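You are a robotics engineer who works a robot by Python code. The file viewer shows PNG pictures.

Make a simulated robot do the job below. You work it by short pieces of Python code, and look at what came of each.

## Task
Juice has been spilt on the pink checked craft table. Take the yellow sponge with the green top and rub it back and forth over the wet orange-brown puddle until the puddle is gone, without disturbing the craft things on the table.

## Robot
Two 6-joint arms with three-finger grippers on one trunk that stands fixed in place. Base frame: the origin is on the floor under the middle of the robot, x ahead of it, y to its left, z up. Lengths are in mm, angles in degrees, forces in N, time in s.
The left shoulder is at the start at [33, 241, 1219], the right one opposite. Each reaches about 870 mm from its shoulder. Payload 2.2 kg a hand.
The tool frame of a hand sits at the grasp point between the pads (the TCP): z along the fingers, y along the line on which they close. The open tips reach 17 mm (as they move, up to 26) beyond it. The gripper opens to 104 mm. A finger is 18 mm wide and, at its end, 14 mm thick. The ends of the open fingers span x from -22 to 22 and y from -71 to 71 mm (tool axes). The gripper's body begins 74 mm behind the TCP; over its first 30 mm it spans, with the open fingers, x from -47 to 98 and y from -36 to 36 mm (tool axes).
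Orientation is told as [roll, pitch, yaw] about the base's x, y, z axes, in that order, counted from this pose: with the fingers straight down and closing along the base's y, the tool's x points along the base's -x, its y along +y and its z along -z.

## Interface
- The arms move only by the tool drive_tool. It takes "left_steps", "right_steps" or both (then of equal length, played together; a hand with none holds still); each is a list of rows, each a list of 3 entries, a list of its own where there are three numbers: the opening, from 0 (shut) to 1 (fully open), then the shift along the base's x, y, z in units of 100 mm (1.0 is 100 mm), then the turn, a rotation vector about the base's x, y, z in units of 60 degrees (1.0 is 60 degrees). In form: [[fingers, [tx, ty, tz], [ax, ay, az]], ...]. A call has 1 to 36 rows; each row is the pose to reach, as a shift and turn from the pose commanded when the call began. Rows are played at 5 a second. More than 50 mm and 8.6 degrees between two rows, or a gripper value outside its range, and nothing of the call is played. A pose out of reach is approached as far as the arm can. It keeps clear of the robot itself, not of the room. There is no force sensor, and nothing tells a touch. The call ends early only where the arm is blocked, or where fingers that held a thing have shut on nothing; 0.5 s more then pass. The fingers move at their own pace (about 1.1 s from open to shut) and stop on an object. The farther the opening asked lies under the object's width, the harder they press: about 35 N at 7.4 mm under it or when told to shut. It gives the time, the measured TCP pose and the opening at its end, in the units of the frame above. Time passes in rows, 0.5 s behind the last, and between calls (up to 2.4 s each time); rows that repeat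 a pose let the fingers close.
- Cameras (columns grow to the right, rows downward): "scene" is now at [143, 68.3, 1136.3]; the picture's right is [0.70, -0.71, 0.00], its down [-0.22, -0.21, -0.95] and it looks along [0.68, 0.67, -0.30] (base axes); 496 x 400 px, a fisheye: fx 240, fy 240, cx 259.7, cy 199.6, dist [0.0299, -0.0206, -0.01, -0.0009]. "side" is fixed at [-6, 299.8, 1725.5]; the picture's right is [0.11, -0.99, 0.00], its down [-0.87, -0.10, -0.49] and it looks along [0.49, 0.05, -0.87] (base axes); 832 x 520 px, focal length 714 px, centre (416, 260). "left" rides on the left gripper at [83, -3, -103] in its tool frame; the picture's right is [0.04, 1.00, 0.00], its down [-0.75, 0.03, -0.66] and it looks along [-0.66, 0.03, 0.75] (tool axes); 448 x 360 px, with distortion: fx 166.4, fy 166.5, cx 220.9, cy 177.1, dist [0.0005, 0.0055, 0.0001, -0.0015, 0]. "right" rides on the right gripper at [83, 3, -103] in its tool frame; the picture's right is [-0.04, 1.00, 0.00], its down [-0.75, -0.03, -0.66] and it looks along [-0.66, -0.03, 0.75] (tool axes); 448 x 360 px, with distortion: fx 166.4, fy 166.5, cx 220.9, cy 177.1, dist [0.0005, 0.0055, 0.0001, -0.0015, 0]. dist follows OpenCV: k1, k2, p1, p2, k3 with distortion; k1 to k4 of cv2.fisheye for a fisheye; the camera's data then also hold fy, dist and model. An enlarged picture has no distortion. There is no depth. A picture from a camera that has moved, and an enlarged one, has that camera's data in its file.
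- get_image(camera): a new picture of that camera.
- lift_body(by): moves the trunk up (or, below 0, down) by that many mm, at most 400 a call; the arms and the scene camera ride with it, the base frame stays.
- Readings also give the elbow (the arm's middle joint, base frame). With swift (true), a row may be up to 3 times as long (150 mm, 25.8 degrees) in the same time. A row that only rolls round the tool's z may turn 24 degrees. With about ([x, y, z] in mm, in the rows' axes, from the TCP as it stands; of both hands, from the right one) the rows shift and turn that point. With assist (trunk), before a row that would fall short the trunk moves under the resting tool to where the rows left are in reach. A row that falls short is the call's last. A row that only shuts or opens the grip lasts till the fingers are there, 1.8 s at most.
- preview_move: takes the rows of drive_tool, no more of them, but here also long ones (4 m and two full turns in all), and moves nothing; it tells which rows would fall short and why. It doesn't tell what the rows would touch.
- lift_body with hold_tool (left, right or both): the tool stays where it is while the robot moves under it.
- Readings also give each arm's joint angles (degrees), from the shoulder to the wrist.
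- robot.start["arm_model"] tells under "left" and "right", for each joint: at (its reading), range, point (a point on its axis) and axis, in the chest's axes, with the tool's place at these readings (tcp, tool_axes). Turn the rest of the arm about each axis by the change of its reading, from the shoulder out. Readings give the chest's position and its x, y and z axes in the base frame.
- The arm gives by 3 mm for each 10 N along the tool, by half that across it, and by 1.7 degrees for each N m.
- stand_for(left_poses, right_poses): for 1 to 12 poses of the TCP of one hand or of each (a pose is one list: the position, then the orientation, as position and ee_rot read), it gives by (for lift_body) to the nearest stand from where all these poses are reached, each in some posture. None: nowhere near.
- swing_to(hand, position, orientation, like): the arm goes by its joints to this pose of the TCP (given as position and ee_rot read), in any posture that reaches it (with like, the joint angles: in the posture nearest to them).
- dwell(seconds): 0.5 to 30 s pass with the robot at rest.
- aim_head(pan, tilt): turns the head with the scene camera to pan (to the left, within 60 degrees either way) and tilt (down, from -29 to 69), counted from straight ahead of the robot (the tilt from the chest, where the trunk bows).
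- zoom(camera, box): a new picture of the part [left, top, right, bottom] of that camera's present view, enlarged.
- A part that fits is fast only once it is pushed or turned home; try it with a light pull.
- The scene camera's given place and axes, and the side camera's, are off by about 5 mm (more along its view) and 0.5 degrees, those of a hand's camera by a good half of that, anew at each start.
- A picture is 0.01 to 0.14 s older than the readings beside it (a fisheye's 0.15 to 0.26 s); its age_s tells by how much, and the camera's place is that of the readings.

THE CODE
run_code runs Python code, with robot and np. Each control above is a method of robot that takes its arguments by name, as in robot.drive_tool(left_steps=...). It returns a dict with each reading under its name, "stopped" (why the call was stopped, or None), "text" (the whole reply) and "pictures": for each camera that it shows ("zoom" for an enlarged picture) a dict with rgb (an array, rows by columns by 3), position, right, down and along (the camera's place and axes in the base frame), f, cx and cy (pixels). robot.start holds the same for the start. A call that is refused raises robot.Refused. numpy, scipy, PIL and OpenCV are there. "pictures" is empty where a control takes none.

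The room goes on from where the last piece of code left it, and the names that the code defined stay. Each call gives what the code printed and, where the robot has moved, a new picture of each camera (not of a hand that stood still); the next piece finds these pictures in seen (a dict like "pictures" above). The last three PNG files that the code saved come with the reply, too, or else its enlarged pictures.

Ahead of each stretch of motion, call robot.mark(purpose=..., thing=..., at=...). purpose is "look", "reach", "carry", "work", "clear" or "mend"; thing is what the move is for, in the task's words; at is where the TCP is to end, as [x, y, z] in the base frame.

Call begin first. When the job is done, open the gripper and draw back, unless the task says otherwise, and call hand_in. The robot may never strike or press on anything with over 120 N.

Request:
begin()

```text
The code runs in /workdir/runs/start0.
clock: 0.0
left_position: [369.6, 509.4, 1067.9]
left_ee_rot: [0.0, 0.1, 0.0]
left_opening: 104.0
left_joint angles: [6.7, 98.3, 0.0, 108.8, 99.1, -91.0, 18.6]
left_elbow: [59.7, 580.3, 1269.8]
right_position: [6.9, -306.1, 348.0]
right_ee_rot: [-4.3, -2.3, 1.7]
right_opening: 103.8
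right_joint angles: [-9.4, 4.3, 0.0, 19.0, -0.3, -4.2, -0.4]
right_elbow: [-11.0, -267.8, 878.2]
trunk travel left (down, up): [-411.0, 330.0]
chest position: [13.6, 0.4, 1218.6]
chest axes: [[0.9987, 0.0, -0.0503], [0.0, 1.0, -0.0002], [0.0503, 0.0002, 0.9987]]
head pan, tilt: [44.8, 17.7]
at 0 s; pictures: scene, right, left, side
```

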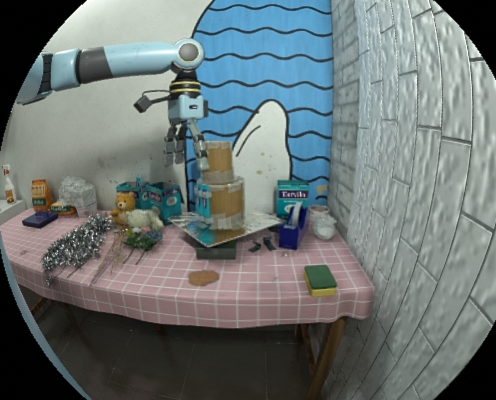

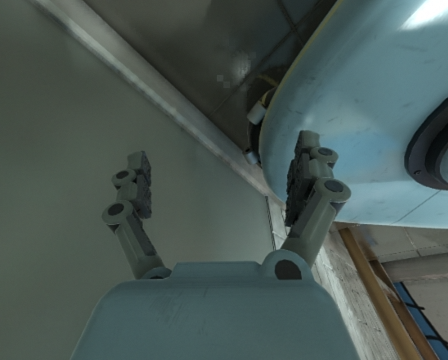

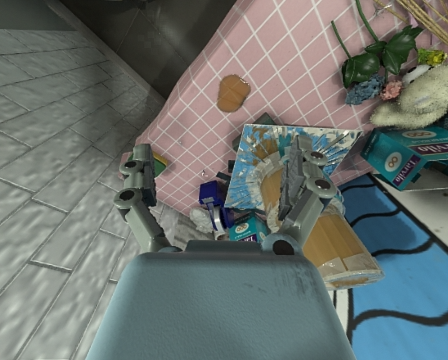

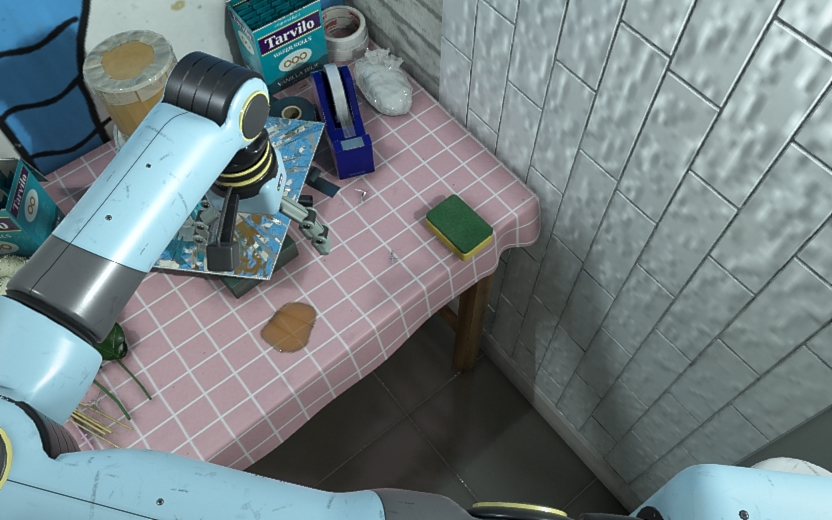

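```python
import numpy as np, cv2
from PIL import Image
S=robot.start
print(S.keys())
for k,p in S['pictures'].items():
    print(k,{a:b for a,b in p.items() if a!='rgb'})
print(S['arm_model'])
z1=robot.zoom(camera='side',box=[400,170,520,290])
z2=robot.zoom(camera='scene',box=[285,245,355,315])
z3=robot.zoom(camera='side',box=[200,230,400,390])
for z in (z1,z2,z3):
    print(z['text'],{a:b for a,b in z['pictures']['zoom'].items() if a!='rgb'})
```

```text
dict_keys(['stopped', 'text', 'clock', 'left_position', 'left_ee_rot', 'left_opening', 'left_joint angles', 'left_elbow', 'right_position', 'right_ee_rot', 'right_opening', 'right_joint angles', 'right_elbow', 'trunk travel left (down, up)', 'chest position', 'chest axes', 'head pan, tilt', 'pictures', 'arm_model'])
scene {'position': array([ 143. ,   68.3, 1136.3]), 'right': array([ 0.7048, -0.7094,  0.    ]), 'down': array([-0.2158, -0.2144, -0.9526]), 'along': array([ 0.6758,  0.6713, -0.3042]), 'f': 240.0, 'cx': 259.7, 'cy': 199.6, 'fy': 240.0, 'dist': array([ 0.0299, -0.0206, -0.01  , -0.0009]), 'model': 'fisheye', 'age_s': 0.231}
right {'position': array([ -80.3, -297.2,  446.6]), 'right': array([ 0.0128,  0.9972, -0.0727]), 'down': array([0.725 , 0.0408, 0.6876]), 'along': array([ 0.6887, -0.0616, -0.7225]), 'f': 166.4, 'cx': 220.9, 'cy': 177.1, 'fy': 166.5, 'dist': array([ 0.0005,  0.0055,  0.0001, -0.0015,  0.    ]), 'model': 'radial', 'age_s': 0.046}
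left {'position': array([ 287.5,  505.2, 1169.9]), 'right': array([-3.890e-02,  9.992e-01,  1.000e-04]), 'down': array([0.7541, 0.0294, 0.6561]), 'along': array([ 0.6556,  0.0256, -0.7547]), 'f': 166.4, 'cx': 220.9, 'cy': 177.1, 'fy': 166.5, 'dist': array([ 0.0005,  0.0055,  0.0001, -0.0015,  0.    ]), 'model': 'radial', 'age_s': 0.043}
side {'position': array([  -6. ,  299.8, 1725.5]), 'right': array([ 0.1125, -0.9936,  0.    ]), 'down': array([-0.8671, -0.0982, -0.4883]), 'along': array([ 0.4852,  0.0549, -0.8727]), 'f': 714.3, 'cx': 416.0, 'cy': 260.0, 'age_s': 0.085}
{'left': {'at': [6.73, 98.27, 0.0, 108.8, 99.06, -90.99, 18.6], 'range': [[-66.0, 170.0], [-23.0, 147.0], [0.0, 0.0], [2.0, 144.0], [-164.0, 164.0], [-115.0, 115.0], [-172.0, 172.0]], 'point': [[19.8, 170.0, 0.3], [19.8, 241.0, 0.3], [18.1, 342.9, 15.0], [44.2, 580.6, 52.9], [149.3, 576.8, 64.8], [353.0, 508.1, 78.8], [355.8, 508.1, 23.9]], 'axis': [[0.0, -1.0, -0.0002], [0.9931, 0.0, 0.1174], [0.0, 0.0, 0.0], [0.1162, 0.144, -0.9827], [-0.9455, 0.319, -0.065], [-0.3186, -0.9478, -0.0163], [-0.0504, -0.0002, 0.9987]], 'slides': [False, False, False, False, False, False, False], 'tcp': [363.7, 508.1, -133.1], 'tool_axes': [[-0.9987, 0.0, -0.0504], [0.0, 1.0, 0.0002], [0.0504, 0.0002, -0.9987]]}, 'right': {'at': [-9.37, 4.34, 0.0, 18.95, -0.28, -4.2, -0.41], 'range': [[-66.0, 170.0], [-23.0, 147.0], [0.0, 0.0], [2.0, 144.0], [-164.0, 164.0], [-115.0, 115.0], [-172.0, 172.0]], 'point': [[19.8, -170.4, 0.2], [19.8, -241.4, 0.2], [3.1, -249.2, -101.1], [-5.9, -267.3, -342.4], [-18.9, -275.3, -447.1], [17.0, -290.7, -659.0], [22.2, -294.7, -713.6]], 'axis': [[0.0, -1.0, -0.0002], [-0.9867, 0.0, 0.1627], [0.0, 0.0, 0.0], [0.0123, -0.9971, 0.0746], [0.167, -0.0715, -0.9834], [0.0171, -0.997, 0.0754], [0.0943, -0.0734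, -0.9928]], 'slides': [False, False, False, False, False, False, False], 'tcp': [37.0, -306.3, -869.6], 'tool_axes': [[-0.9953, -0.0312, -0.0922], [-0.0242, 0.9968, -0.076], [0.0943, -0.0734, -0.9928]]}}
4.33 times; it has an f, cx and cy of its own {'position': array([  -6. ,  299.8, 1725.5]), 'right': array([ 0.1125, -0.9936,  0.    ]), 'down': array([-0.8671, -0.0982, -0.4883]), 'along': array([ 0.4852,  0.0549, -0.8727]), 'f': 3095.5, 'cx': 225.3, 'cy': 390.0, 'age_s': 0.085}
5.79 times; it has an f, cx and cy of its own {'position': array([ 143. ,   68.3, 1136.3]), 'right': array([ 0.7048, -0.7094,  0.    ]), 'down': array([-0.2158, -0.2144, -0.9526]), 'along': array([ 0.6758,  0.6713, -0.3042]), 'f': 1388.4, 'cx': -141.1, 'cy': -266.8, 'age_s': 0.231}
3.25 times; it has an f, cx and cy of its own {'position': array([  -6. ,  299.8, 1725.5]), 'right': array([ 0.1125, -0.9936,  0.    ]), 'down': array([-0.8671, -0.0982, -0.4883]), 'along': array([ 0.4852,  0.0549, -0.8727]), 'f': 2321.6, 'cx': 793.0, 'cy': 97.5, 'age_s': 0.085}
at 0 s; pictures: 002_zoom.png, 003_zoom.png, 004_zoom.png
```

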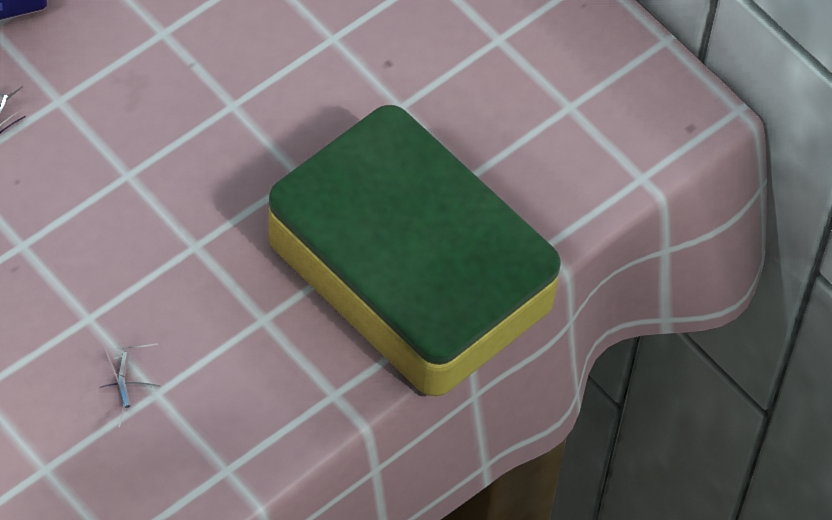

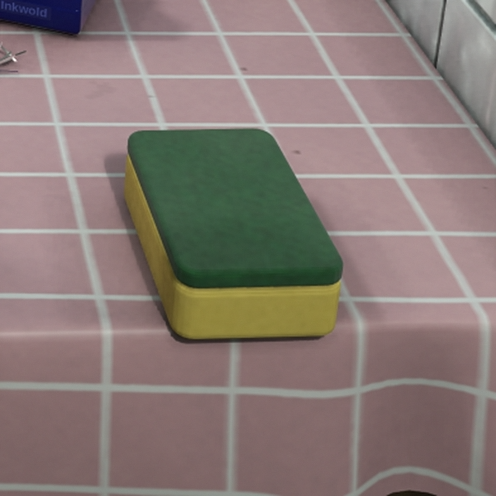

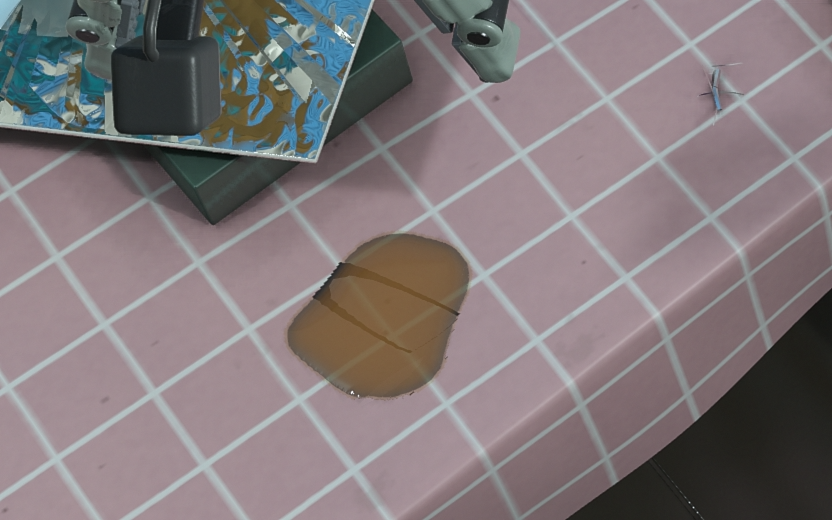

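```python
def ray(p,u,v):
    f=p['f'];fy=p.get('fy',f)
    if 'dist' in p and p.get('dist') is not None:
        K=np.array([[f,0,p['cx']],[0,fy,p['cy']],[0,0,1.]])
        pt=np.array([[[u,v]]],float)
        if p['model']=='fisheye': x,y=cv2.fisheye.undistortPoints(pt,K,np.array(p['dist'],float))[0,0]
        else: x,y=cv2.undistortPoints(pt,K,np.array(p['dist'],float))[0,0]
    else: x=(u-p['cx'])/f;y=(v-p['cy'])/fy
    d=x*np.array(p['right'])+y*np.array(p['down'])+np.array(p['along'])
    return np.array(p['position'],float),d/np.linalg.norm(d)
def onz(p,u,v,z):
    o,d=ray(p,u,v);return o+d*(z-o[2])/d[2]
def tri(*rs):
    A=np.zeros((3,3));b=np.zeros(3)
    for o,d in rs:
        M=np.eye(3)-np.outer(d,d);A+=M;b+=M@o
    x=np.linalg.solve(A,b)
    return x,[round(float(np.linalg.norm(np.cross(x-o,d))),1) for o,d in rs]
def proj(p,X):
    X=np.atleast_2d(np.array(X,float))-p['position']
    c=np.stack([X@p['right'],X@p['down'],X@p['along']],1)
    f=p['f'];fy=p.get('fy',f);K=np.array([[f,0,p['cx']],[0,fy,p['cy']],[0,0,1.]])
    if p.get('dist') is not None:
        if p['model']=='fisheye': return cv2.fisheye.projectPoints(c[None],np.zeros(3),np.zeros(3),K,np.array(p['dist'],float))[0][0]
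        return cv2.projectPoints(c,np.zeros(3),np.zeros(3),K,np.array(p['dist'],float))[0][:,0]
    return np.stack([c[:,0]/c[:,2]*f+p['cx'],c[:,1]/c[:,2]*fy+p['cy']],1)
np.set_printoptions(precision=1,suppress=True)
P1=z1['pictures']['zoom'];P2=z2['pictures']['zoom'];P3=z3['pictures']['zoom']
# top corners (extrapolated)
for a,b in [((262,195),(123,130)),((390,97),(266,127)),((568,262),(348,280)),((437,366),(179,279))]:
    print(tri(ray(P1,*a),ray(P2,*b)))
print('bottom',tri(ray(P1,431,395),ray(P2,180,338)))
print('spot',tri(ray(P1,388,64),ray(P2,244,69)))
print('grid',tri(ray(P1,231,107),ray(P2,147,77)),tri(ray(P1,333,39),ray(P2,244,77)))
z4=robot.zoom(camera='scene',box=[160,215,290,320])
z5=robot.zoom(camera='left',box=[180,50,300,150])
z6=robot.zoom(camera='side',box=[200,100,560,400])
P4=z4['pictures']['zoom'];P5=z5['pictures']['zoom'];P6=z6['pictures']['zoom']
```

```text
(array([595.8, 355.1, 788.1]), [0.7, 0.7])
(array([644.7, 313.3, 786.2]), [0.9, 0.9])
(array([584.2, 244.2, 780.3]), [1.4, 1.4])
(array([533.8, 287. , 785.2]), [0.9, 0.9])
bottom (array([539.3, 287.7, 754.5]), [0.8, 0.8])
spot (array([632.1, 316.8, 820.4]), [4.0, 4.0])
grid (array([631.9, 369.1, 791.8]), [1.2, 1.2]) (array([663.8, 336.1, 792.9]), [0.6, 0.6])
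at 0 s; pictures: 005_zoom.png, 006_zoom.png, 007_zoom.png
```

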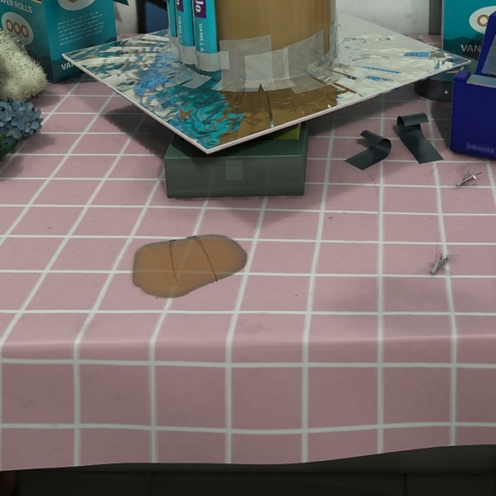

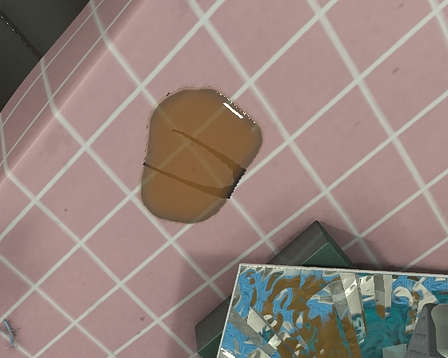

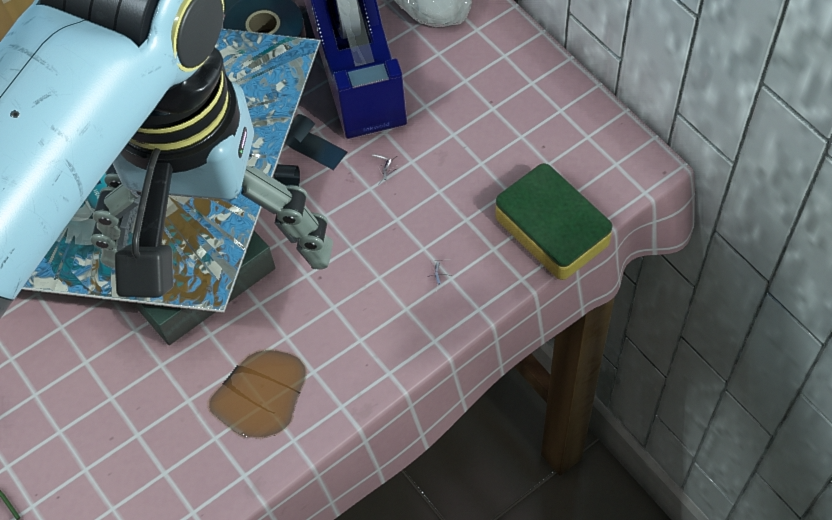

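```python
print('box corner L',tri(ray(P3,213,224),ray(P4,167,197),ray(P5,318,219)))
print('box corner R',tri(ray(P3,412,80),ray(P4,304,195)))
print('board corner',tri(ray(P3,317,161),ray(P4,208,152),ray(P5,240,265)))
print('puddle mark',tri(ray(P3,458,314),ray(P4,216,281),ray(P5,144,163)))
print('puddle mark2',tri(ray(P3,408,351),ray(P4,176,283),ray(P5,172,130)))
print('tinsel',tri(ray(P3,716,90),ray(P4,440,264),ray(P5,10,331)))
print('board R corner',tri(ray(P6,320,40),ray(P4,471,61)))
def ortho(p,z,x0=250,x1=800,y0=150,y1=750,s=1.5):
    xs=np.arange(x1,x0,-1/s);ys=np.arange(y1,y0,-1/s)
    X,Y=np.meshgrid(xs,ys,indexing='ij')
    uv=proj(p,np.stack([X.ravel(),Y.ravel(),np.full(X.size,z)],1)).reshape(*X.shape,2).astype(np.float32)
    return cv2.remap(np.ascontiguousarray(p['rgb']),uv[...,0],uv[...,1],cv2.INTER_LINEAR)
z7=robot.zoom(camera='scene',box=[160,200,360,330]);P7=z7['pictures']['zoom']
a=ortho(P6,755);b=ortho(P7,755)
def grid(im,x0=250,x1=800,y0=150,y1=750,s=1.5):
    im=im.copy()
    for x in range(int(np.ceil(x0/50)*50),x1,50):
        r=int((x1-x)*s);cv2.line(im,(0,r),(12,r),(255,255,0),1);cv2.putText(im,str(x),(14,r+4),0,.4,(255,255,0),1)
        for y in range(int(np.ceil(y0/50)*50),y1,50):
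            cv2.circle(im,(int((y1-y)*s),r),1,(255,255,0),-1)
    for y in range(int(np.ceil(y0/50)*50),y1,50):
        c=int((y1-y)*s);cv2.putText(im,str(y),(c-10,12),0,.4,(255,255,0),1)
    return im
Image.fromarray(grid(a)).save('a.png');Image.fromarray(grid(b)).save('b.png');Image.fromarray(grid((a//2+b//2))).save('c.png')
```

```text
box corner L (array([431.6, 619.5, 761. ]), [1.8, 2.6, 4.5])
box corner R (array([521.6, 543.4, 757.4]), [0.3, 0.3])
board corner (array([438.9, 560.8, 823.5]), [1.4, 2.7, 4.1])
puddle mark (array([401.4, 500.4, 757.7]), [2.1, 2.2, 4.2])
puddle mark2 (array([380.4, 518.3, 758.7]), [1.8, 1.2, 2.9])
tinsel (array([530.5, 398.9, 755.3]), [2.7, 3.5, 6.1])
board R corner (array([732.5, 532.6, 822.4]), [0.1, 0.1])
at 0 s; pictures: a.png, b.png, c.png
```

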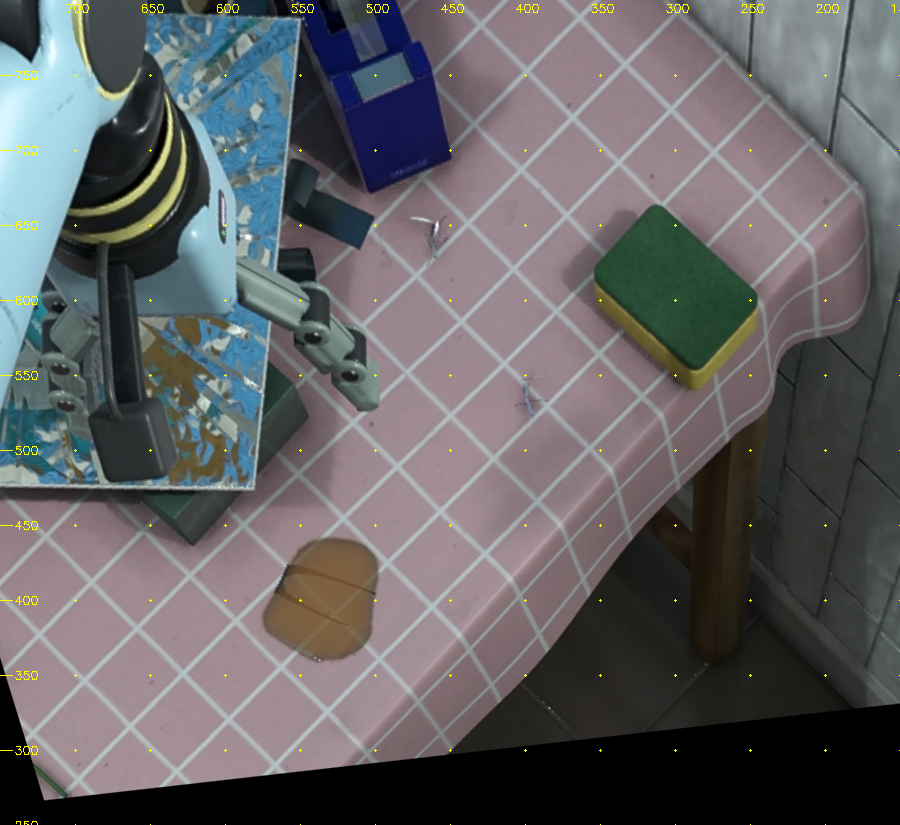

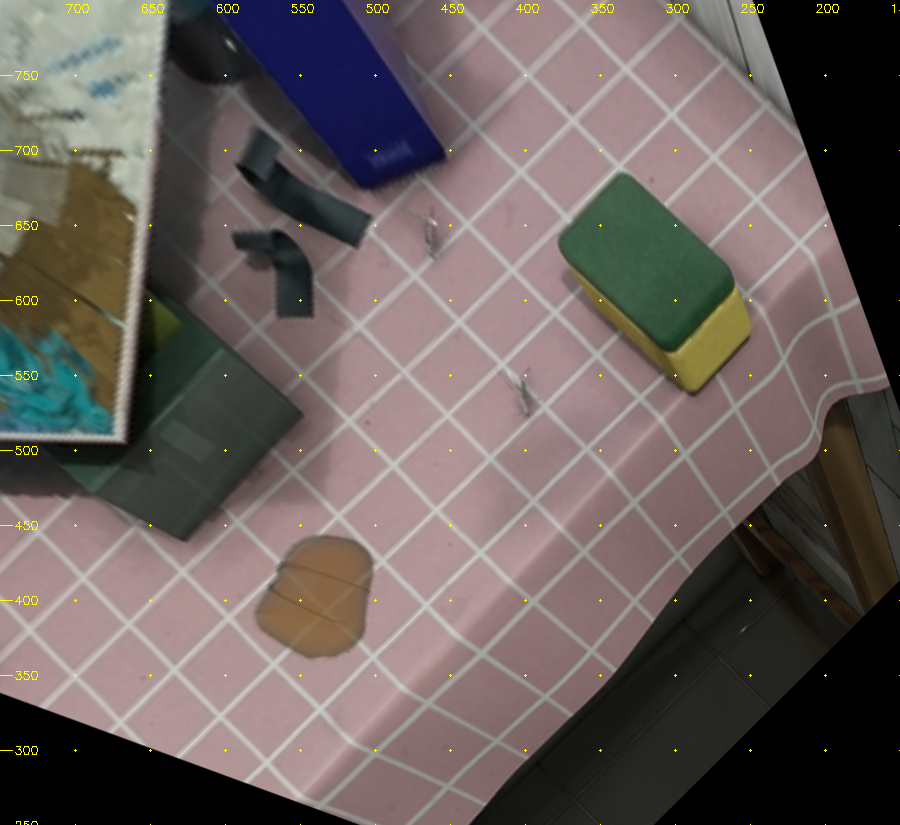

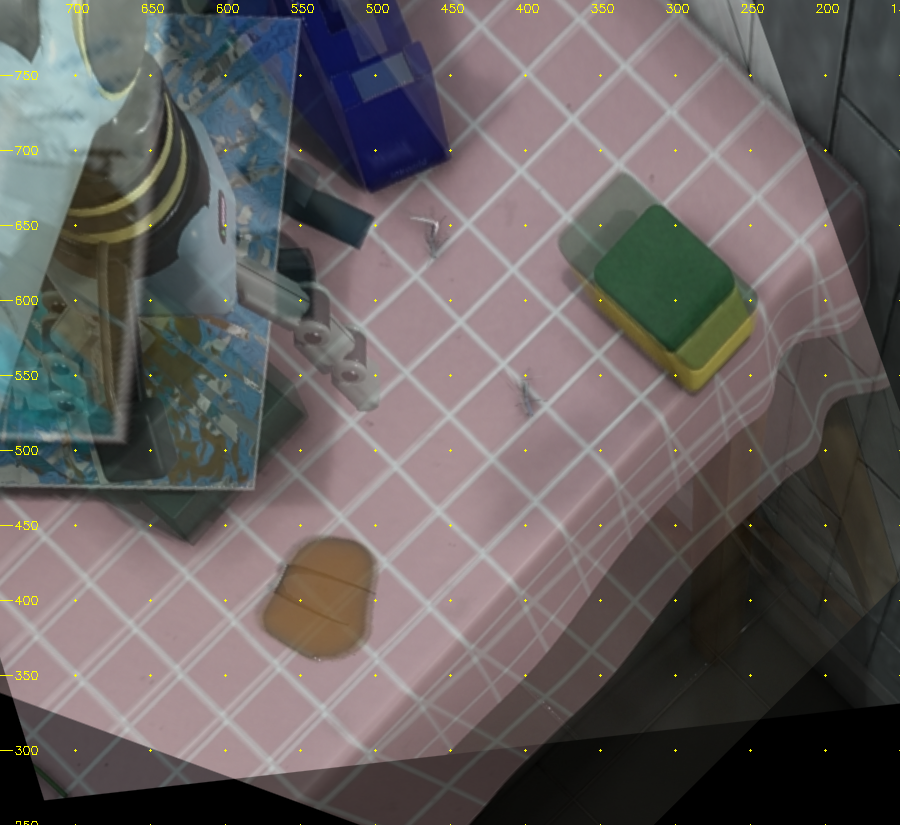

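```python
from scipy.spatial.transform import Rotation as R
cmd=dict(p=np.array([369.6,509.4,1067.9]),yaw=0.0,g=1.0)
def rows_from(poses):
    # poses: list of (g, p, yaw)
    return [[float(g),[float(v) for v in (np.array(p)-cmd['p'])/100],[0,0,float((y-cmd['yaw'])/60)]] for g,p,y in poses]
def play(poses):
    r=robot.drive_tool(left_steps=rows_from(poses))
    g,p,y=poses[-1];cmd.update(p=np.array(p,float),yaw=float(y),g=float(g))
    print(r['text']);return r
def ease(n):
    t=np.arange(1,n+1)/n;return t*t*(3-2*t)
def bez(pts,t):
    pts=[np.array(p,float) for p in pts]
    while len(pts)>1: pts=[a+(b-a)*t for a,b in zip(pts,pts[1:])]
    return pts[0]
# sponge top outline from side zoom
def green_rect(p,z):
    hsv=cv2.cvtColor(np.ascontiguousarray(p['rgb']),cv2.COLOR_RGB2HSV)
    m=((hsv[...,0]>50)&(hsv[...,0]<85)&(hsv[...,1]>90)).astype(np.uint8)
    m=cv2.morphologyEx(m,cv2.MORPH_OPEN,np.ones((3,3)))
    c=max(cv2.findContours(m,cv2.RETR_EXTERNAL,cv2.CHAIN_APPROX_NONE)[0],key=cv2.contourArea)[:,0]
    W=np.array([onz(p,u,v,z)[:2] for u,v in c],np.float32)
    return cv2.minAreaRect(W)
print(green_rect(P1,785),green_rect(P2,785))
goal=np.array([589.5,300,865])
path=[(1.0,bez([cmd['p'],[500,385,1060],[589.5,300,990],goal],t),48*min(1,t/0.9)) for t in ease(16)]
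print(np.linalg.norm(np.diff([q[1] for q in path],axis=0),axis=1))
print(robot.preview_move(left_steps=rows_from(path+[(1,[589.5,300,785],48),(1,[589.5,300,830],48),(1,[440,495,830],46),(1,[440,495,783],46),(1,[360,575,783],46)]))['text'])
```

```text
((590.1722412109375, 299.3865966796875), (93.97859191894531, 64.13517761230469), 47.444114685058594) ((559.7637329101562, 269.77410888671875), (19.659751892089844, 62.05387496948242), 46.87937927246094)
[16.9 25.6 32.  36.1 38.  38.  36.6 34.3 31.6 28.7 25.6 22.1 17.6 11.6
  4.2]
left hand would fall short: row 6, 7, 8, 9, 10, 11, 12, 13, 14, 15, 16, 17, 18, 19, 20 (row 6: joint 2 at its end (1 is at the shoulder); short by 13.0 mm and 1.0 degrees; another posture of the arm reaches the last pose; with assist the robot looks for a place from which the rows are in reach)
at 0 s; pictures: scene, side
```

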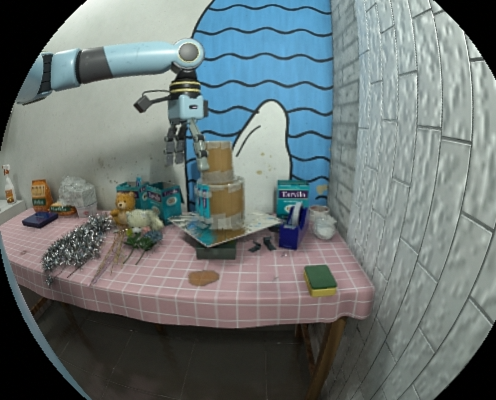

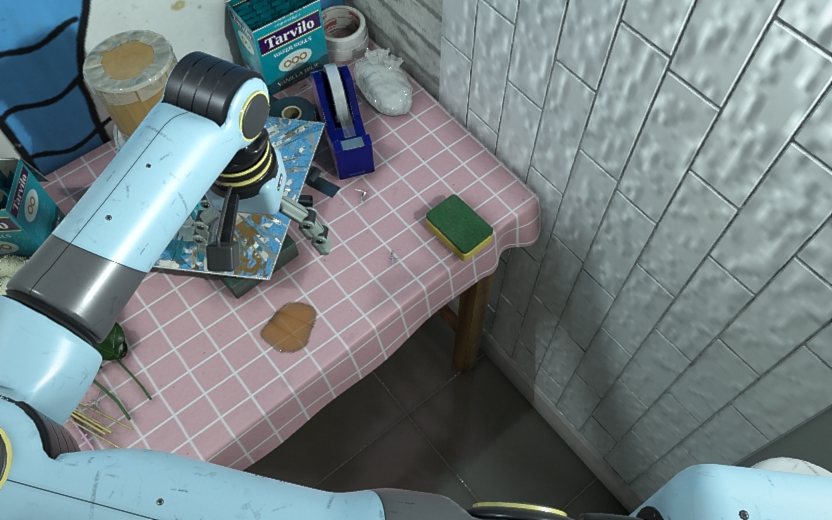

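```python
from scipy.optimize import least_squares
AM=S['arm_model']['left']
q0=np.array(AM['at']);rng=np.array(AM['range'])
Cp=np.array(S['chest position']);CA=np.array(S['chest axes']).T
def fk(q,dz=0,full=False):
    Rm=np.eye(3);t=np.zeros(3);pts=[]
    for i in range(7):
        pt=np.array(AM['point'][i]);pts.append(Rm@pt+t)
        ax=np.array(AM['axis'][i])
        if np.linalg.norm(ax)<.5: continue
        Ri=R.from_rotvec(ax/np.linalg.norm(ax)*np.radians(q[i]-q0[i])).as_matrix()
        t=t+Rm@(pt-Ri@pt);Rm=Rm@Ri
    p=CA@(Rm@np.array(AM['tcp'])+t)+Cp+[0,0,dz];T=CA@Rm@np.array(AM['tool_axes']).T
    if full: return p,T,np.array(pts)@CA.T+Cp+[0,0,dz]
    return p,T
T0=np.diag([-1.,1,-1])
idx=[0,1,3,4,5,6]
def ik(p,rpy,qi,dz=0):
    Td=R.from_euler('xyz',rpy,degrees=True).as_matrix()@T0
    def f(x):
        q=np.zeros(7);q[idx]=x;a,T=fk(q,dz)
        return np.r_[a-p,300*R.from_matrix(T@Td.T).as_rotvec()]
    r=least_squares(f,np.clip(np.array(qi)[idx],rng[idx,0]+.01,rng[idx,1]-.01),bounds=(rng[idx,0],rng[idx,1]),max_nfev=60)
    q=np.zeros(7);q[idx]=r.x;return q,np.linalg.norm(r.fun)
print(fk(q0,full=True))
rs=np.random.RandomState(0)
for name,p in [('sponge',[590,300,785]),('above',[590,300,865]),('puddle',[401,534,785])]:
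    sols=[]
    for k in range(20):
        q,e=ik(np.array(p),[0,0,47.5],rs.uniform(rng[:,0],rng[:,1]))
        if e<1 and not any(np.abs(q-s).max()<2 for s in sols): sols.append(q)
    for s in sols: print(name,s,'elbow',fk(s,full=True)[2][3])
q=q0
for g,p,y in path:
    q,e=ik(p,[0,0,y],q);print(p,q,round(e,1))
```

```text
(array([ 370.1,  508.5, 1067.3]), array([[-1.,  0.,  0.],
       [-0.,  1.,  0.],
       [-0., -0., -1.]]), array([[  33.4,  170.4, 1217.9],
       [  33.4,  241.4, 1217.9],
       [  32.4,  343.3, 1232.6],
       [  60.4,  581. , 1269.1],
       [ 166. ,  577.2, 1275.7],
       [ 370.1,  508.5, 1279.4],
       [ 370.1,  508.5, 1224.5]]))
sponge [ 42.2   6.4   0.   60.2   5.  -99.7  44.3] elbow [273.3 279.5 973.5]
above [  45.2    7.     0.    69.5    5.6 -112.    44.9] elbow [285.3 283.1 986.6]
puddle [   8.2   49.1    0.    87.5 -131.1   93.7 -134.4] elbow [ 84.5 500.6 996.8]
puddle [  8.2  49.1   0.   87.5  48.9 -93.7  45.6] elbow [ 84.5 500.6 996.8]
puddle [ -64.4  131.     0.    87.5  -44.9   24.4 -137.1] elbow [ 252.5  500.6 1276.6]
[ 374.   505.2 1067.6] [  2.7 103.4   0.  108.6 102.7 -85.6  18.7] 0.0
[ 386.2  493.6 1066.5] [ -5.  113.3   0.  107.9 110.  -75.5  19.3] 0.0
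[ 404.6  476.  1064.1] [-12.5 123.4   0.  106.8 118.2 -66.   20.2] 0.0
[ 427.5  454.1 1059.7] [-19.4 133.1   0.  104.8 127.3 -58.1  21.1] 0.0
[ 453.1  429.8 1052.5] [-25.6 142.    0.  102.1 136.9 -52.2  21.8] 0.0
[ 479.6  404.6 1042. ] [-29.9 147.    0.  100.  143.7 -48.   23.4] 11.3
[ 505.1  380.2 1027.9] [-32.  147.    0.   99.8 146.4 -43.8  26.2] 39.5
[ 528.5  358.1 1010.4] [-34.5 147.    0.   99.6 149.2 -39.5  28.8] 65.5
[548.4 339.1 989.8] [-37.2 147.    0.   99.3 152.2 -35.3  31. ] 88.2
[564.2 324.1 966.9] [-40.  147.    0.   98.9 155.3 -31.5  32.8] 107.0
[575.7 313.1 943. ] [-43.  147.    0.   98.4 158.4 -28.2  34. ] 121.6
[583.1 306.1 919.5] [-45.8 147.    0.   97.8 161.5 -25.4  34.7] 132.2
[587.3 302.1 898.2] [-48.3 147.    0.   97.3 164.  -23.1  34.9] 139.4
[589.  300.5 880.8] [-49.9 147.    0.   97.5 164.  -21.1  34.6] 143.9
[589.5 300.  869.2] [-51.1 147.    0.   97.5 164.  -19.8  34.4] 146.3
[589.5 300.  865. ] [-51.5 147.    0.   97.5 164.  -19.3  34.3] 147.1
at 0 s; pictures: none, as the robot has not moved
```

```python
qg,e=ik(np.array([590,299.5,850]),[0,0,47.5],[45,7,0,69,5,-110,45]);print(qg,e)
for t in np.linspace(0,1,11):
    q=q0+(qg-q0)*t;p,T,pts=fk(q,full=True);print(round(t,1),p,(T[:,2]*100),'elbow',pts[3],'wrist',pts[5])
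print(robot.stand_for(left_poses=[[590,299.5,850,0,0,47.5],[590,299.5,783,0,0,47.5],[440,495,783,0,0,46],[355,575,783,0,0,46],[400,534,850,0,0,46]])['text'])
sc=S['pictures']['scene'];sd=S['pictures']['side']
print('tower top',tri(ray(sc,216,144),ray(sd,128,60)))
q=qg
for p in [[590,300,785],[590,300,830],[520,380,835],[450,480,820],[445,490,785],[400,534,785],[355,578,785]]:
    q,e=ik(np.array(p),[0,0,46],q);print(p,q,round(e,1),fk(q,full=True)[2][3])
```

```text
[  44.4    6.8    0.    68.2    5.4 -109.9   44.8] 3.0165719520764577e-13
0.0 [ 370.1  508.5 1067.3] [   0.    0. -100.] elbow [  60.4  581.  1269.1] wrist [ 370.1  508.5 1279.4]
0.1 [ 393.7  533.9 1047.8] [  8.6   0.3 -99.6] elbow [  64.2  584.5 1216.6] wrist [ 375.4  533.4 1259.1]
0.2 [ 416.1  552.3 1023. ] [ 14.8   0.6 -98.9] elbow [  75.   579.3 1165.3] wrist [ 384.7  551.  1232.9]
0.3 [438.2 561.4 993.8] [ 18.6   0.8 -98.2] elbow [  92.2  565.5 1117. ] wrist [ 398.8  559.7 1202.3]
0.4 [460.9 559.3 961.8] [ 20.1   0.7 -97.9] elbow [ 115.   543.5 1073.8] wrist [ 418.1  557.9 1169.6]
0.5 [484.3 544.9 929.3] [ 19.7   0.1 -98. ] elbow [ 142.   513.8 1037.1] wrist [ 442.5  544.6 1137.3]
0.6 [508.4 517.5 898.9] [ 17.6  -0.8 -98.4] elbow [ 171.8  477.2 1008.2] wrist [ 471.1  519.2 1107.8]
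0.7 [532.4 477.7 873.6] [ 14.1  -1.7 -99. ] elbow [202.6 434.5 988.1] wrist [ 502.5  481.3 1083.6]
0.8 [555.1 426.7 855.9] [  9.6  -2.2 -99.5] elbow [232.5 387.  977.3] wrist [ 534.5  431.5 1067. ]
0.9 [574.8 366.5 847.6] [  4.8  -1.8 -99.9] elbow [259.6 335.8 975.8] wrist [ 564.7  370.4 1059.5]
1.0 [590.  299.5 850. ] [  -0.    0. -100.] elbow [282.2 282.1 983.1] wrist [ 590.   299.5 1062.2]
by: 0.0
tower top (array([ 598.5,  725.5, 1076.1]), [1.9, 1.9])
[590, 300, 785] [ 42.2   6.4   0.   60.2   5.  -99.7  42.8] 0.0 [273.3 279.5 973.5]
[590, 300, 830] [  43.5    6.7    0.    66.1    5.3 -106.9   43.1] 0.0 [278.6 281.6 979.2]
[520, 380, 835] [  32.1   19.7    0.    83.3   18.7 -112.8   43.5] 0.0 [217.5 357.2 950.7]
[450, 480, 820] [  19.4   38.8    0.    88.7   38.6 -105.5   45.2] 0.0 [138.7 456.5 970.2]
[445, 490, 785] [  17.4   38.1    0.    84.7   37.4 -100.3   42.7] 0.0 [130.6 453.2 964.1]
[400, 534, 785] [  7.9  49.3   0.   87.7  49.1 -93.6  44.3] 0.0 [ 83.4 501.4 997.4]
[355, 578, 785] [ -4.2  62.    0.   88.6  62.1 -82.3  44.7] 0.0 [  43.7  544.2 1053.9]
at 0 s; pictures: scene, side
```

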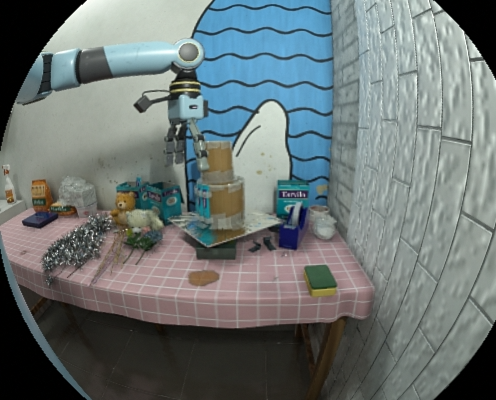

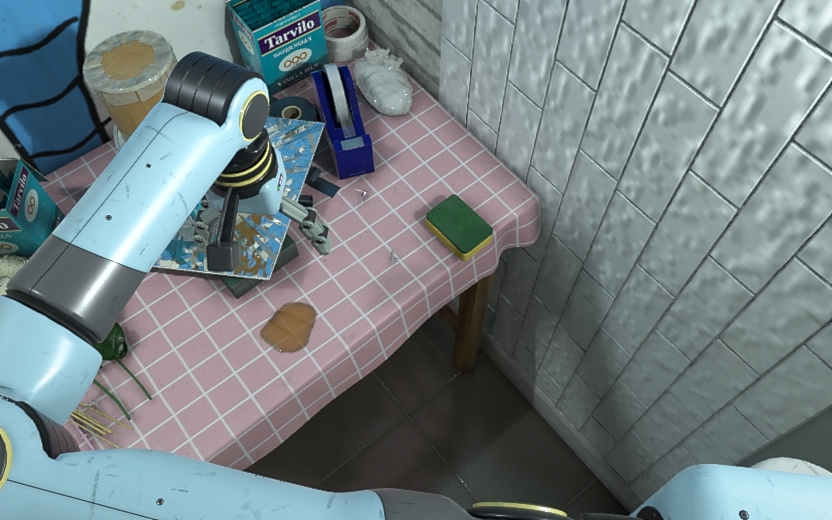

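```python
robot.mark(purpose='reach',thing='yellow sponge with the green top',at=[590,299.5,787])
r=robot.swing_to(hand='left',position=[590,299.5,850],orientation=[0,0,47.5],like=[float(v) for v in qg])
print(r['text'])
cmd.update(p=np.array([590,299.5,850.]),yaw=47.5)
z8=robot.zoom(camera='left',box=[100,60,350,260]);P8=z8['pictures']['zoom']
print({a:b for a,b in P8.items() if a!='rgb'})
```

```text
clock: 3.5
left_position: [590.5, 299.5, 849.4]
left_ee_rot: [0.2, -0.1, 47.9]
left_opening: 104.0
left_joint angles: [44.5, 6.8, 0.0, 68.0, 5.2, -109.8, 45.0]
left_elbow: [283.6, 282.4, 981.0]
right_position: [7.0, -306.1, 347.8]
right_ee_rot: [-4.3, -2.3, 1.7]
right_opening: 103.8
right_joint angles: [-9.4, 4.3, 0.0, 19.0, -0.5, -4.3, -0.2]
right_elbow: [-11.9, -265.7, 876.4]
trunk travel left (down, up): [-411.0, 330.0]
chest position: [13.8, 0.3, 1218.4]
chest axes: [[0.9987, 0.0, -0.0505], [0.0, 1.0, -0.0001], [0.0505, 0.0001, 0.9987]]
head pan, tilt: [44.8, 17.7]
{'position': array([538.3, 235.9, 953.8]), 'right': array([-0.8,  0.6,  0. ]), 'down': array([0.5, 0.6, 0.7]), 'along': array([ 0.4,  0.5, -0.8]), 'f': 298.6, 'cx': 215.9, 'cy': 209.7, 'age_s': 0.037}
at 3 s; pictures: scene, left, side, 014_zoom.png
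```

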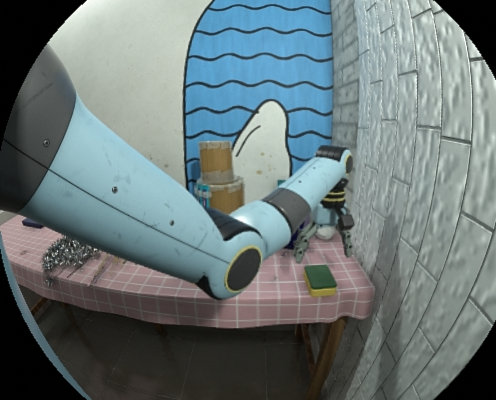

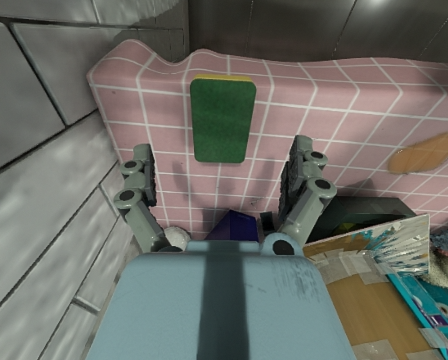

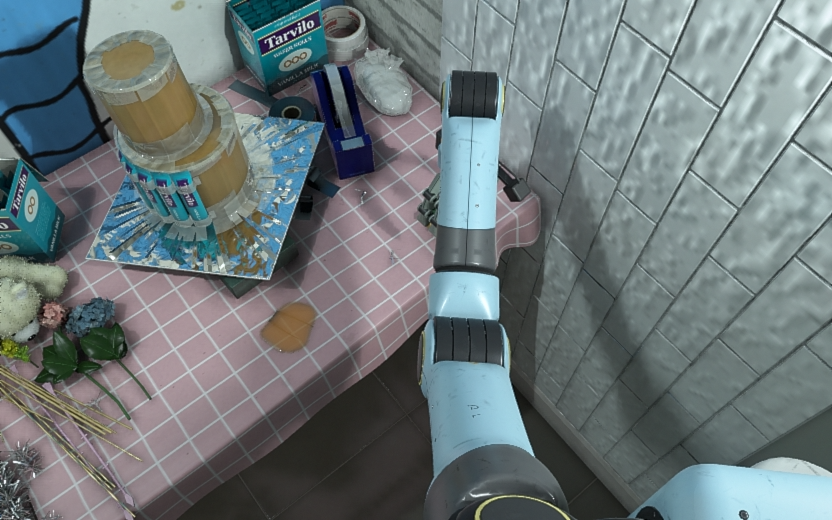

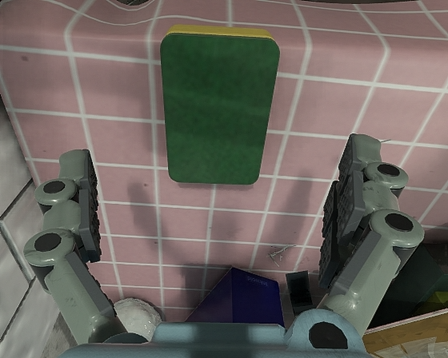

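```python
z9=robot.zoom(camera='left',box=[150,60,300,180]);P9=z9['pictures']['zoom']
for z in (780,785,790): print(z,green_rect(P9,z),green_rect(P1,z))
z10=robot.zoom(camera='scene',box=[280,200,380,310]);P10=z10['pictures']['zoom']
# table height by matching ortho maps
def gray(im): 
    g=im[...,1].astype(np.float32);return g-cv2.GaussianBlur(g,(0,0),10)
for zz in (748,752,756,760,764):
    kw=dict(x0=520,x1=660,y0=350,y1=440,s=2)
    A=gray(ortho(P6,zz,**kw));B=gray(ortho(seen['left'],zz,**kw));C=gray(ortho(P7,zz,**kw))
    w=cv2.createHanningWindow(A.shape[::-1],cv2.CV_32F)
    print(zz,cv2.phaseCorrelate(A*w,B*w),cv2.phaseCorrelate(C*w,B*w))
kw=dict(x0=450,x1=750,y0=150,y1=500,s=2.5)
Image.fromarray(grid(ortho(P6,756,**kw)//2+ortho(P8,756,**kw)//2,**kw)).save('a.png')
Image.fromarray(P10['rgb']).save('b.png')
Image.fromarray(P9['rgb']).save('c.png')
```

```text
780 ((589.35009765625, 297.51116943359375), (91.92752838134766, 62.50584030151367), 47.100563049316406) ((593.3416748046875, 299.3844299316406), (94.47818756103516, 64.47615814208984), 47.444122314453125)
785 ((587.8814086914062, 295.7386779785156), (89.28288269042969, 60.70763397216797), 47.100608825683594) ((590.1722412109375, 299.3865966796875), (93.97859191894531, 64.13517761230469), 47.444114685058594)
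790 ((586.4127807617188, 293.96624755859375), (86.63827514648438, 58.909385681152344), 47.10060501098633) ((587.0028686523438, 299.3887939453125), (93.47896575927734, 63.7942008972168), 47.4441032409668)
748 ((3.25203934037053, 10.793408463237114), 0.2003522613902151) ((-0.26538844457833477, -3.295801901104511), 0.06860628738815402)
752 ((9.874130610790033, 5.82276197470145), 0.1926657082122049) ((16.24417222847225, 8.241484677705472), 0.23729756106565028)
756 ((-20.557650566068503, -25.133049701644865), -0.014174805599966167) ((-31.37203089709243, -0.011390738712520942), 0.027063598272241193)
760 ((-3.010275924449161, 95.29812173726853), -0.0067015580924940695) ((-62.4655705095748, 41.49137821120296), 0.0332532415419449)
764 ((14.441163842304547, 9.770425064426888), 0.052296302053663465) ((8.422895069589558, -21.04554148048129), 0.08432507544388006)
at 3 s; pictures: a.png, b.png, c.png
```

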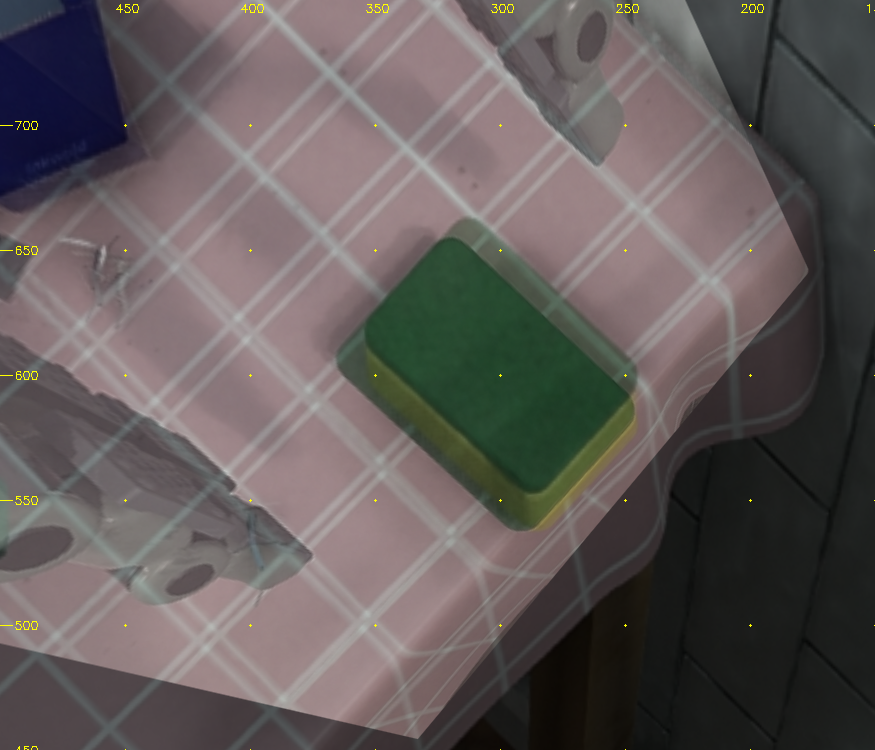

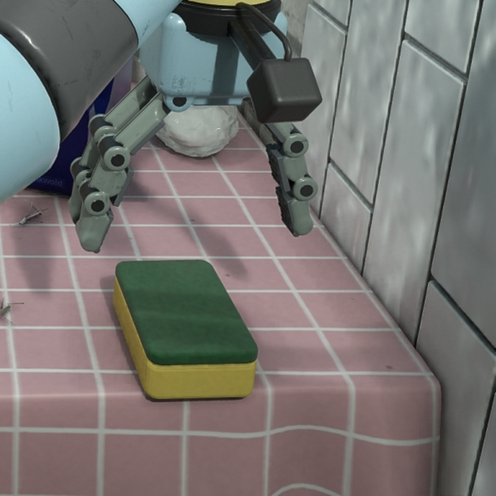

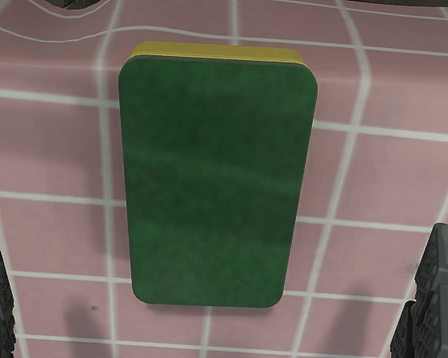

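```python
from scipy.ndimage import maximum_filter
def crossings(p,z,x0,x1,y0,y1,s=2,th=.62):
    im=ortho(p,z,x0,x1,y0,y1,s).astype(np.float32)
    g=(im[...,1]-im[...,0])/(im.sum(2)/3+10)
    n=int(12*s);yy,xx=np.mgrid[-n:n+1,-n:n+1];X=-yy/s;Y=-xx/s;a=np.radians(46.5)
    u=X*np.cos(a)+Y*np.sin(a);v=-X*np.sin(a)+Y*np.cos(a)
    T=np.maximum(np.exp(-(u/2.)**2),np.exp(-(v/2.)**2)).astype(np.float32)
    m=cv2.matchTemplate(g,T,cv2.TM_CCOEFF_NORMED)
    pk=np.argwhere((m==maximum_filter(m,int(20*s)))&(m>th))
    W=np.array([[x1-(r+n)/s,y1-(c+n)/s,z] for r,c in pk])
    return W,proj(p,W)
L1=seen['left'];L0=S['pictures']['left']
views={'side':(P6,754),'scene':(P7,755),'L1':(P8,750),'L1w':(L1,750),'L0':(P5,750)}
obs={}
for k,(p,z) in views.items():
    W,uv=crossings(p,z,300,780,200,720)
    vv=(W[:,0]-400)*np.cos(np.radians(46.5))+(W[:,1]-430)*np.sin(np.radians(46.5))
    ok=vv>8;obs[k]=(W[ok],uv[ok]);print(k,ok.sum())
a0=np.radians(46.5);org=np.array([588,374.])
def basis(a): return np.array([[np.cos(a),np.sin(a)],[-np.sin(a),np.cos(a)]])
print(((obs['side'][0][:,:2]-org)@basis(a0).T)[:40])
```

```text
side 62
scene 50
L1 34
L1w 30
L0 37
[[  88.  -151.6]
 [ 132.1 -102.8]
 [  44.9 -150.4]
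 [  88.9 -101.7]
 [ 133.4  -53.4]
 [   4.6 -149.4]
 [ -36.9 -179.8]
 [  45.8 -100.6]
 [  89.9  -52.6]
 [ -36.1 -148.7]
 [ 134.6   20.2]
 [  46.8  -51.4]
 [ -35.5 -126. ]
 [  90.8   -2. ]
 [ -76.7 -147.2]
 [  47.7   -0.9]
 [  92.1   46.7]
 [   7.8   -0.2]
 [  49.    48.6]
 [ -32.5    0.9]
 [   8.7   48.9]
 [  51.7   98. ]
 [ -31.8   27. ]
 [ -73.2    1.6]
 [ -31.6   50. ]
 [  11.1   98.7]
 [ -72.2   23.8]
 [  55.1  147.5]
 [ -71.5   50.7]
 [ -29.9   99.8]
 [  13.1  148.2]
 [  58.2  197.2]
 [  59.6  224.1]
 [ -70.6  100.5]
 [ -27.9  150. ]
 [  15.4  198. ]
 [  60.9  246.7]
 [ 106.8  295.7]
 [  62.2  267.9]
 [  85.9  295.9]]
at 3 s; pictures: none, as the robot has not moved
```

```python
ref=obs['side'][0]
pairs=[]
for k in ('scene','L1','L0'):
    for W,uv in zip(*obs[k]):
        d=np.linalg.norm(ref[:,:2]-W[:2],axis=1);j=d.argmin()
        if d[j]<11: pairs.append((k,ray(views[k][0],*uv)[1],ray(P6,*obs['side'][1][j])[1]))
print({k:sum(1 for p in pairs if p[0]==k) for k in ('scene','L1','L0')})
def camM(p): return np.stack([p['right'],p['down'],p['along']],1)
def corr(p,c):
    M=camM(p);return p['position']+M@c[:3],M@R.from_rotvec(np.radians(c[3:])).as_matrix()@M.T
def res(x):
    z=x[0];cs={'side':x[1:7],'scene':x[7:13],'L1':x[13:19],'L0':x[13:19]}
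    C={k:corr(views[k][0],c) for k,c in cs.items()}
    out=[]
    for k,d,ds in pairs:
        o,Rm=C[k];d=Rm@d;a=o+d*(z-o[2])/d[2]
        o,Rm=C['side'];d=Rm@ds;b=o+d*(z-o[2])/d[2]
        out+=list((a-b)[:2]/1.0)
    sg=np.array([3,3,5,.35,.35,.35])
    return np.r_[out,x[1:7]/sg,x[7:13]/sg,x[13:19]/(sg*.55)]
sol=least_squares(res,np.r_[752,np.zeros(18)],loss='soft_l1')
np.set_printoptions(precision=2);print(sol.x,np.median(np.abs(sol.fun)),np.sqrt(np.linalg.inv(sol.jac.T@sol.jac)[0,0]))
CC={'side':sol.x[1:7],'scene':sol.x[7:13],'left':sol.x[13:19]};ZT=sol.x[0]
def fix(p,k):
    o,Rm=corr(p,CC[k]);q=dict(p);q.update(position=o,right=Rm@p['right'],down=Rm@p['down'],along=Rm@p['along']);return q
for z in (776,778,780,782,784): print(z,green_rect(fix(P9,'left'),z),green_rect(fix(P1,'side'),z))
F3,F4,F5=fix(P3,'side'),fix(P4,'scene'),fix(P5,'left')
print('box corner L',tri(ray(F3,213,224),ray(F4,167,197),ray(F5,318,219)))
print('box corner R',tri(ray(F3,412,80),ray(F4,304,195)))
print('board corner',tri(ray(F3,317,161),ray(F4,208,152),ray(F5,240,265)))
print('tinsel',tri(ray(F3,716,90),ray(F4,440,264),ray(F5,10,331)))
def puddle(p):
    hsv=cv2.cvtColor(np.ascontiguousarray(p['rgb']),cv2.COLOR_RGB2HSV)
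    m=((hsv[...,0]>5)&(hsv[...,0]<25)&(hsv[...,1]>50)).astype(np.uint8)
    m=cv2.morphologyEx(m,cv2.MORPH_OPEN,np.ones((5,5)))
    c=max(cv2.findContours(m,cv2.RETR_EXTERNAL,cv2.CHAIN_APPROX_NONE)[0],key=cv2.contourArea)[:,0]
    return np.array([onz(p,u,v,ZT)[:2] for u,v in c])
PW=puddle(F3);pc=PW.mean(0);B=basis(np.radians(47.3));L=(PW-pc)@B.T;print(pc,L.min(0),L.max(0))
```

```text
{'scene': 44, 'L1': 19, 'L0': 29}
[749.39  -2.11   0.09   1.88  -0.09   0.02   0.14  -0.18   4.8    0.64
   0.02  -0.08  -0.43   0.46   2.64  -0.06  -0.35   0.09  -0.07] 0.1932964581517922 3.1491798924829504
776 ((592.6844482421875, 302.55718994140625), (95.5615463256836, 64.78136444091797), 47.25104522705078) ((593.2213134765625, 300.93218994140625), (94.58380889892578, 64.5057144165039), 47.323707580566406)
778 ((592.0888061523438, 301.834716796875), (94.49722290039062, 64.05989837646484), 47.25103759765625) ((591.958251953125, 300.9344177246094), (94.38426208496094, 64.36961364746094), 47.323673248291016)
780 ((591.4930419921875, 301.11224365234375), (93.43286895751953, 63.33842086791992), 47.2509880065918) ((590.695068359375, 300.9366149902344), (94.18467712402344, 64.23348236083984), 47.32368087768555)
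782 ((590.8974609375, 300.3898010253906), (92.36862182617188, 62.61691665649414), 47.250980377197266) ((589.4319458007812, 300.93890380859375), (93.98512268066406, 64.09735870361328), 47.32365036010742)
784 ((590.3017578125, 299.6673278808594), (91.30423736572266, 61.89547348022461), 47.25081253051758) ((588.168701171875, 300.94110107421875), (93.78551483154297, 63.96125793457031), 47.32365417480469)
box corner L (array([436.71, 624.63, 750.51]), [0.9, 0.3, 1.1])
box corner R (array([524.31, 546.56, 749.05]), [0.2, 0.2])
board corner (array([443.35, 564.46, 815.29]), [0.6, 0.3, 0.5])
tinsel (array([534.61, 400.  , 749.84]), [0.3, 1.5, 1.2])
[400.88 536.02] [-39.08 -44.71] [35.9  42.26]
at 3 s; pictures: none, as the robot has not moved
```

```python
np.set_printoptions(precision=1)
G=np.array([591.3,300.8,781.5])
robot.mark(purpose='reach',thing='yellow sponge with the green top',at=[float(v) for v in G])
p0=cmd['p'].copy()
path=[(1-0.18*t,p0+(G-p0)*t,47.5-0.3*t) for t in ease(6)]+[(0.52,G,47.2)]
r=play(path)
z=robot.zoom(camera='scene',box=[280,230,365,315])
```

```text
clock: 5.7
left_position: [592.4, 300.1, 779.6]
left_ee_rot: [0.3, 0.1, 47.4]
left_opening: 55.2
left_joint angles: [42.9, 6.3, 0.0, 58.2, 4.7, -98.7, 44.0]
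left_elbow: [275.1, 278.5, 977.7]
right_position: [7.0, -306.1, 347.8]
right_ee_rot: [-4.3, -2.3, 1.7]
right_opening: 103.8
right_joint angles: [-9.4, 4.3, 0.0, 19.0, -0.5, -4.3, -0.2]
right_elbow: [-11.9, -265.7, 876.4]
left joints allow a turn about the tool's z of: [210.0, -120.0]
trunk travel left (down, up): [-411.0, 330.0]
chest position: [13.7, 0.2, 1218.4]
chest axes: [[0.9987, 0.0, -0.0504], [0.0, 1.0, 0.0], [0.0504, 0.0, 0.9987]]
head pan, tilt: [44.8, 17.7]
at 6 s; pictures: scene, left, side, 019_zoom.png
```

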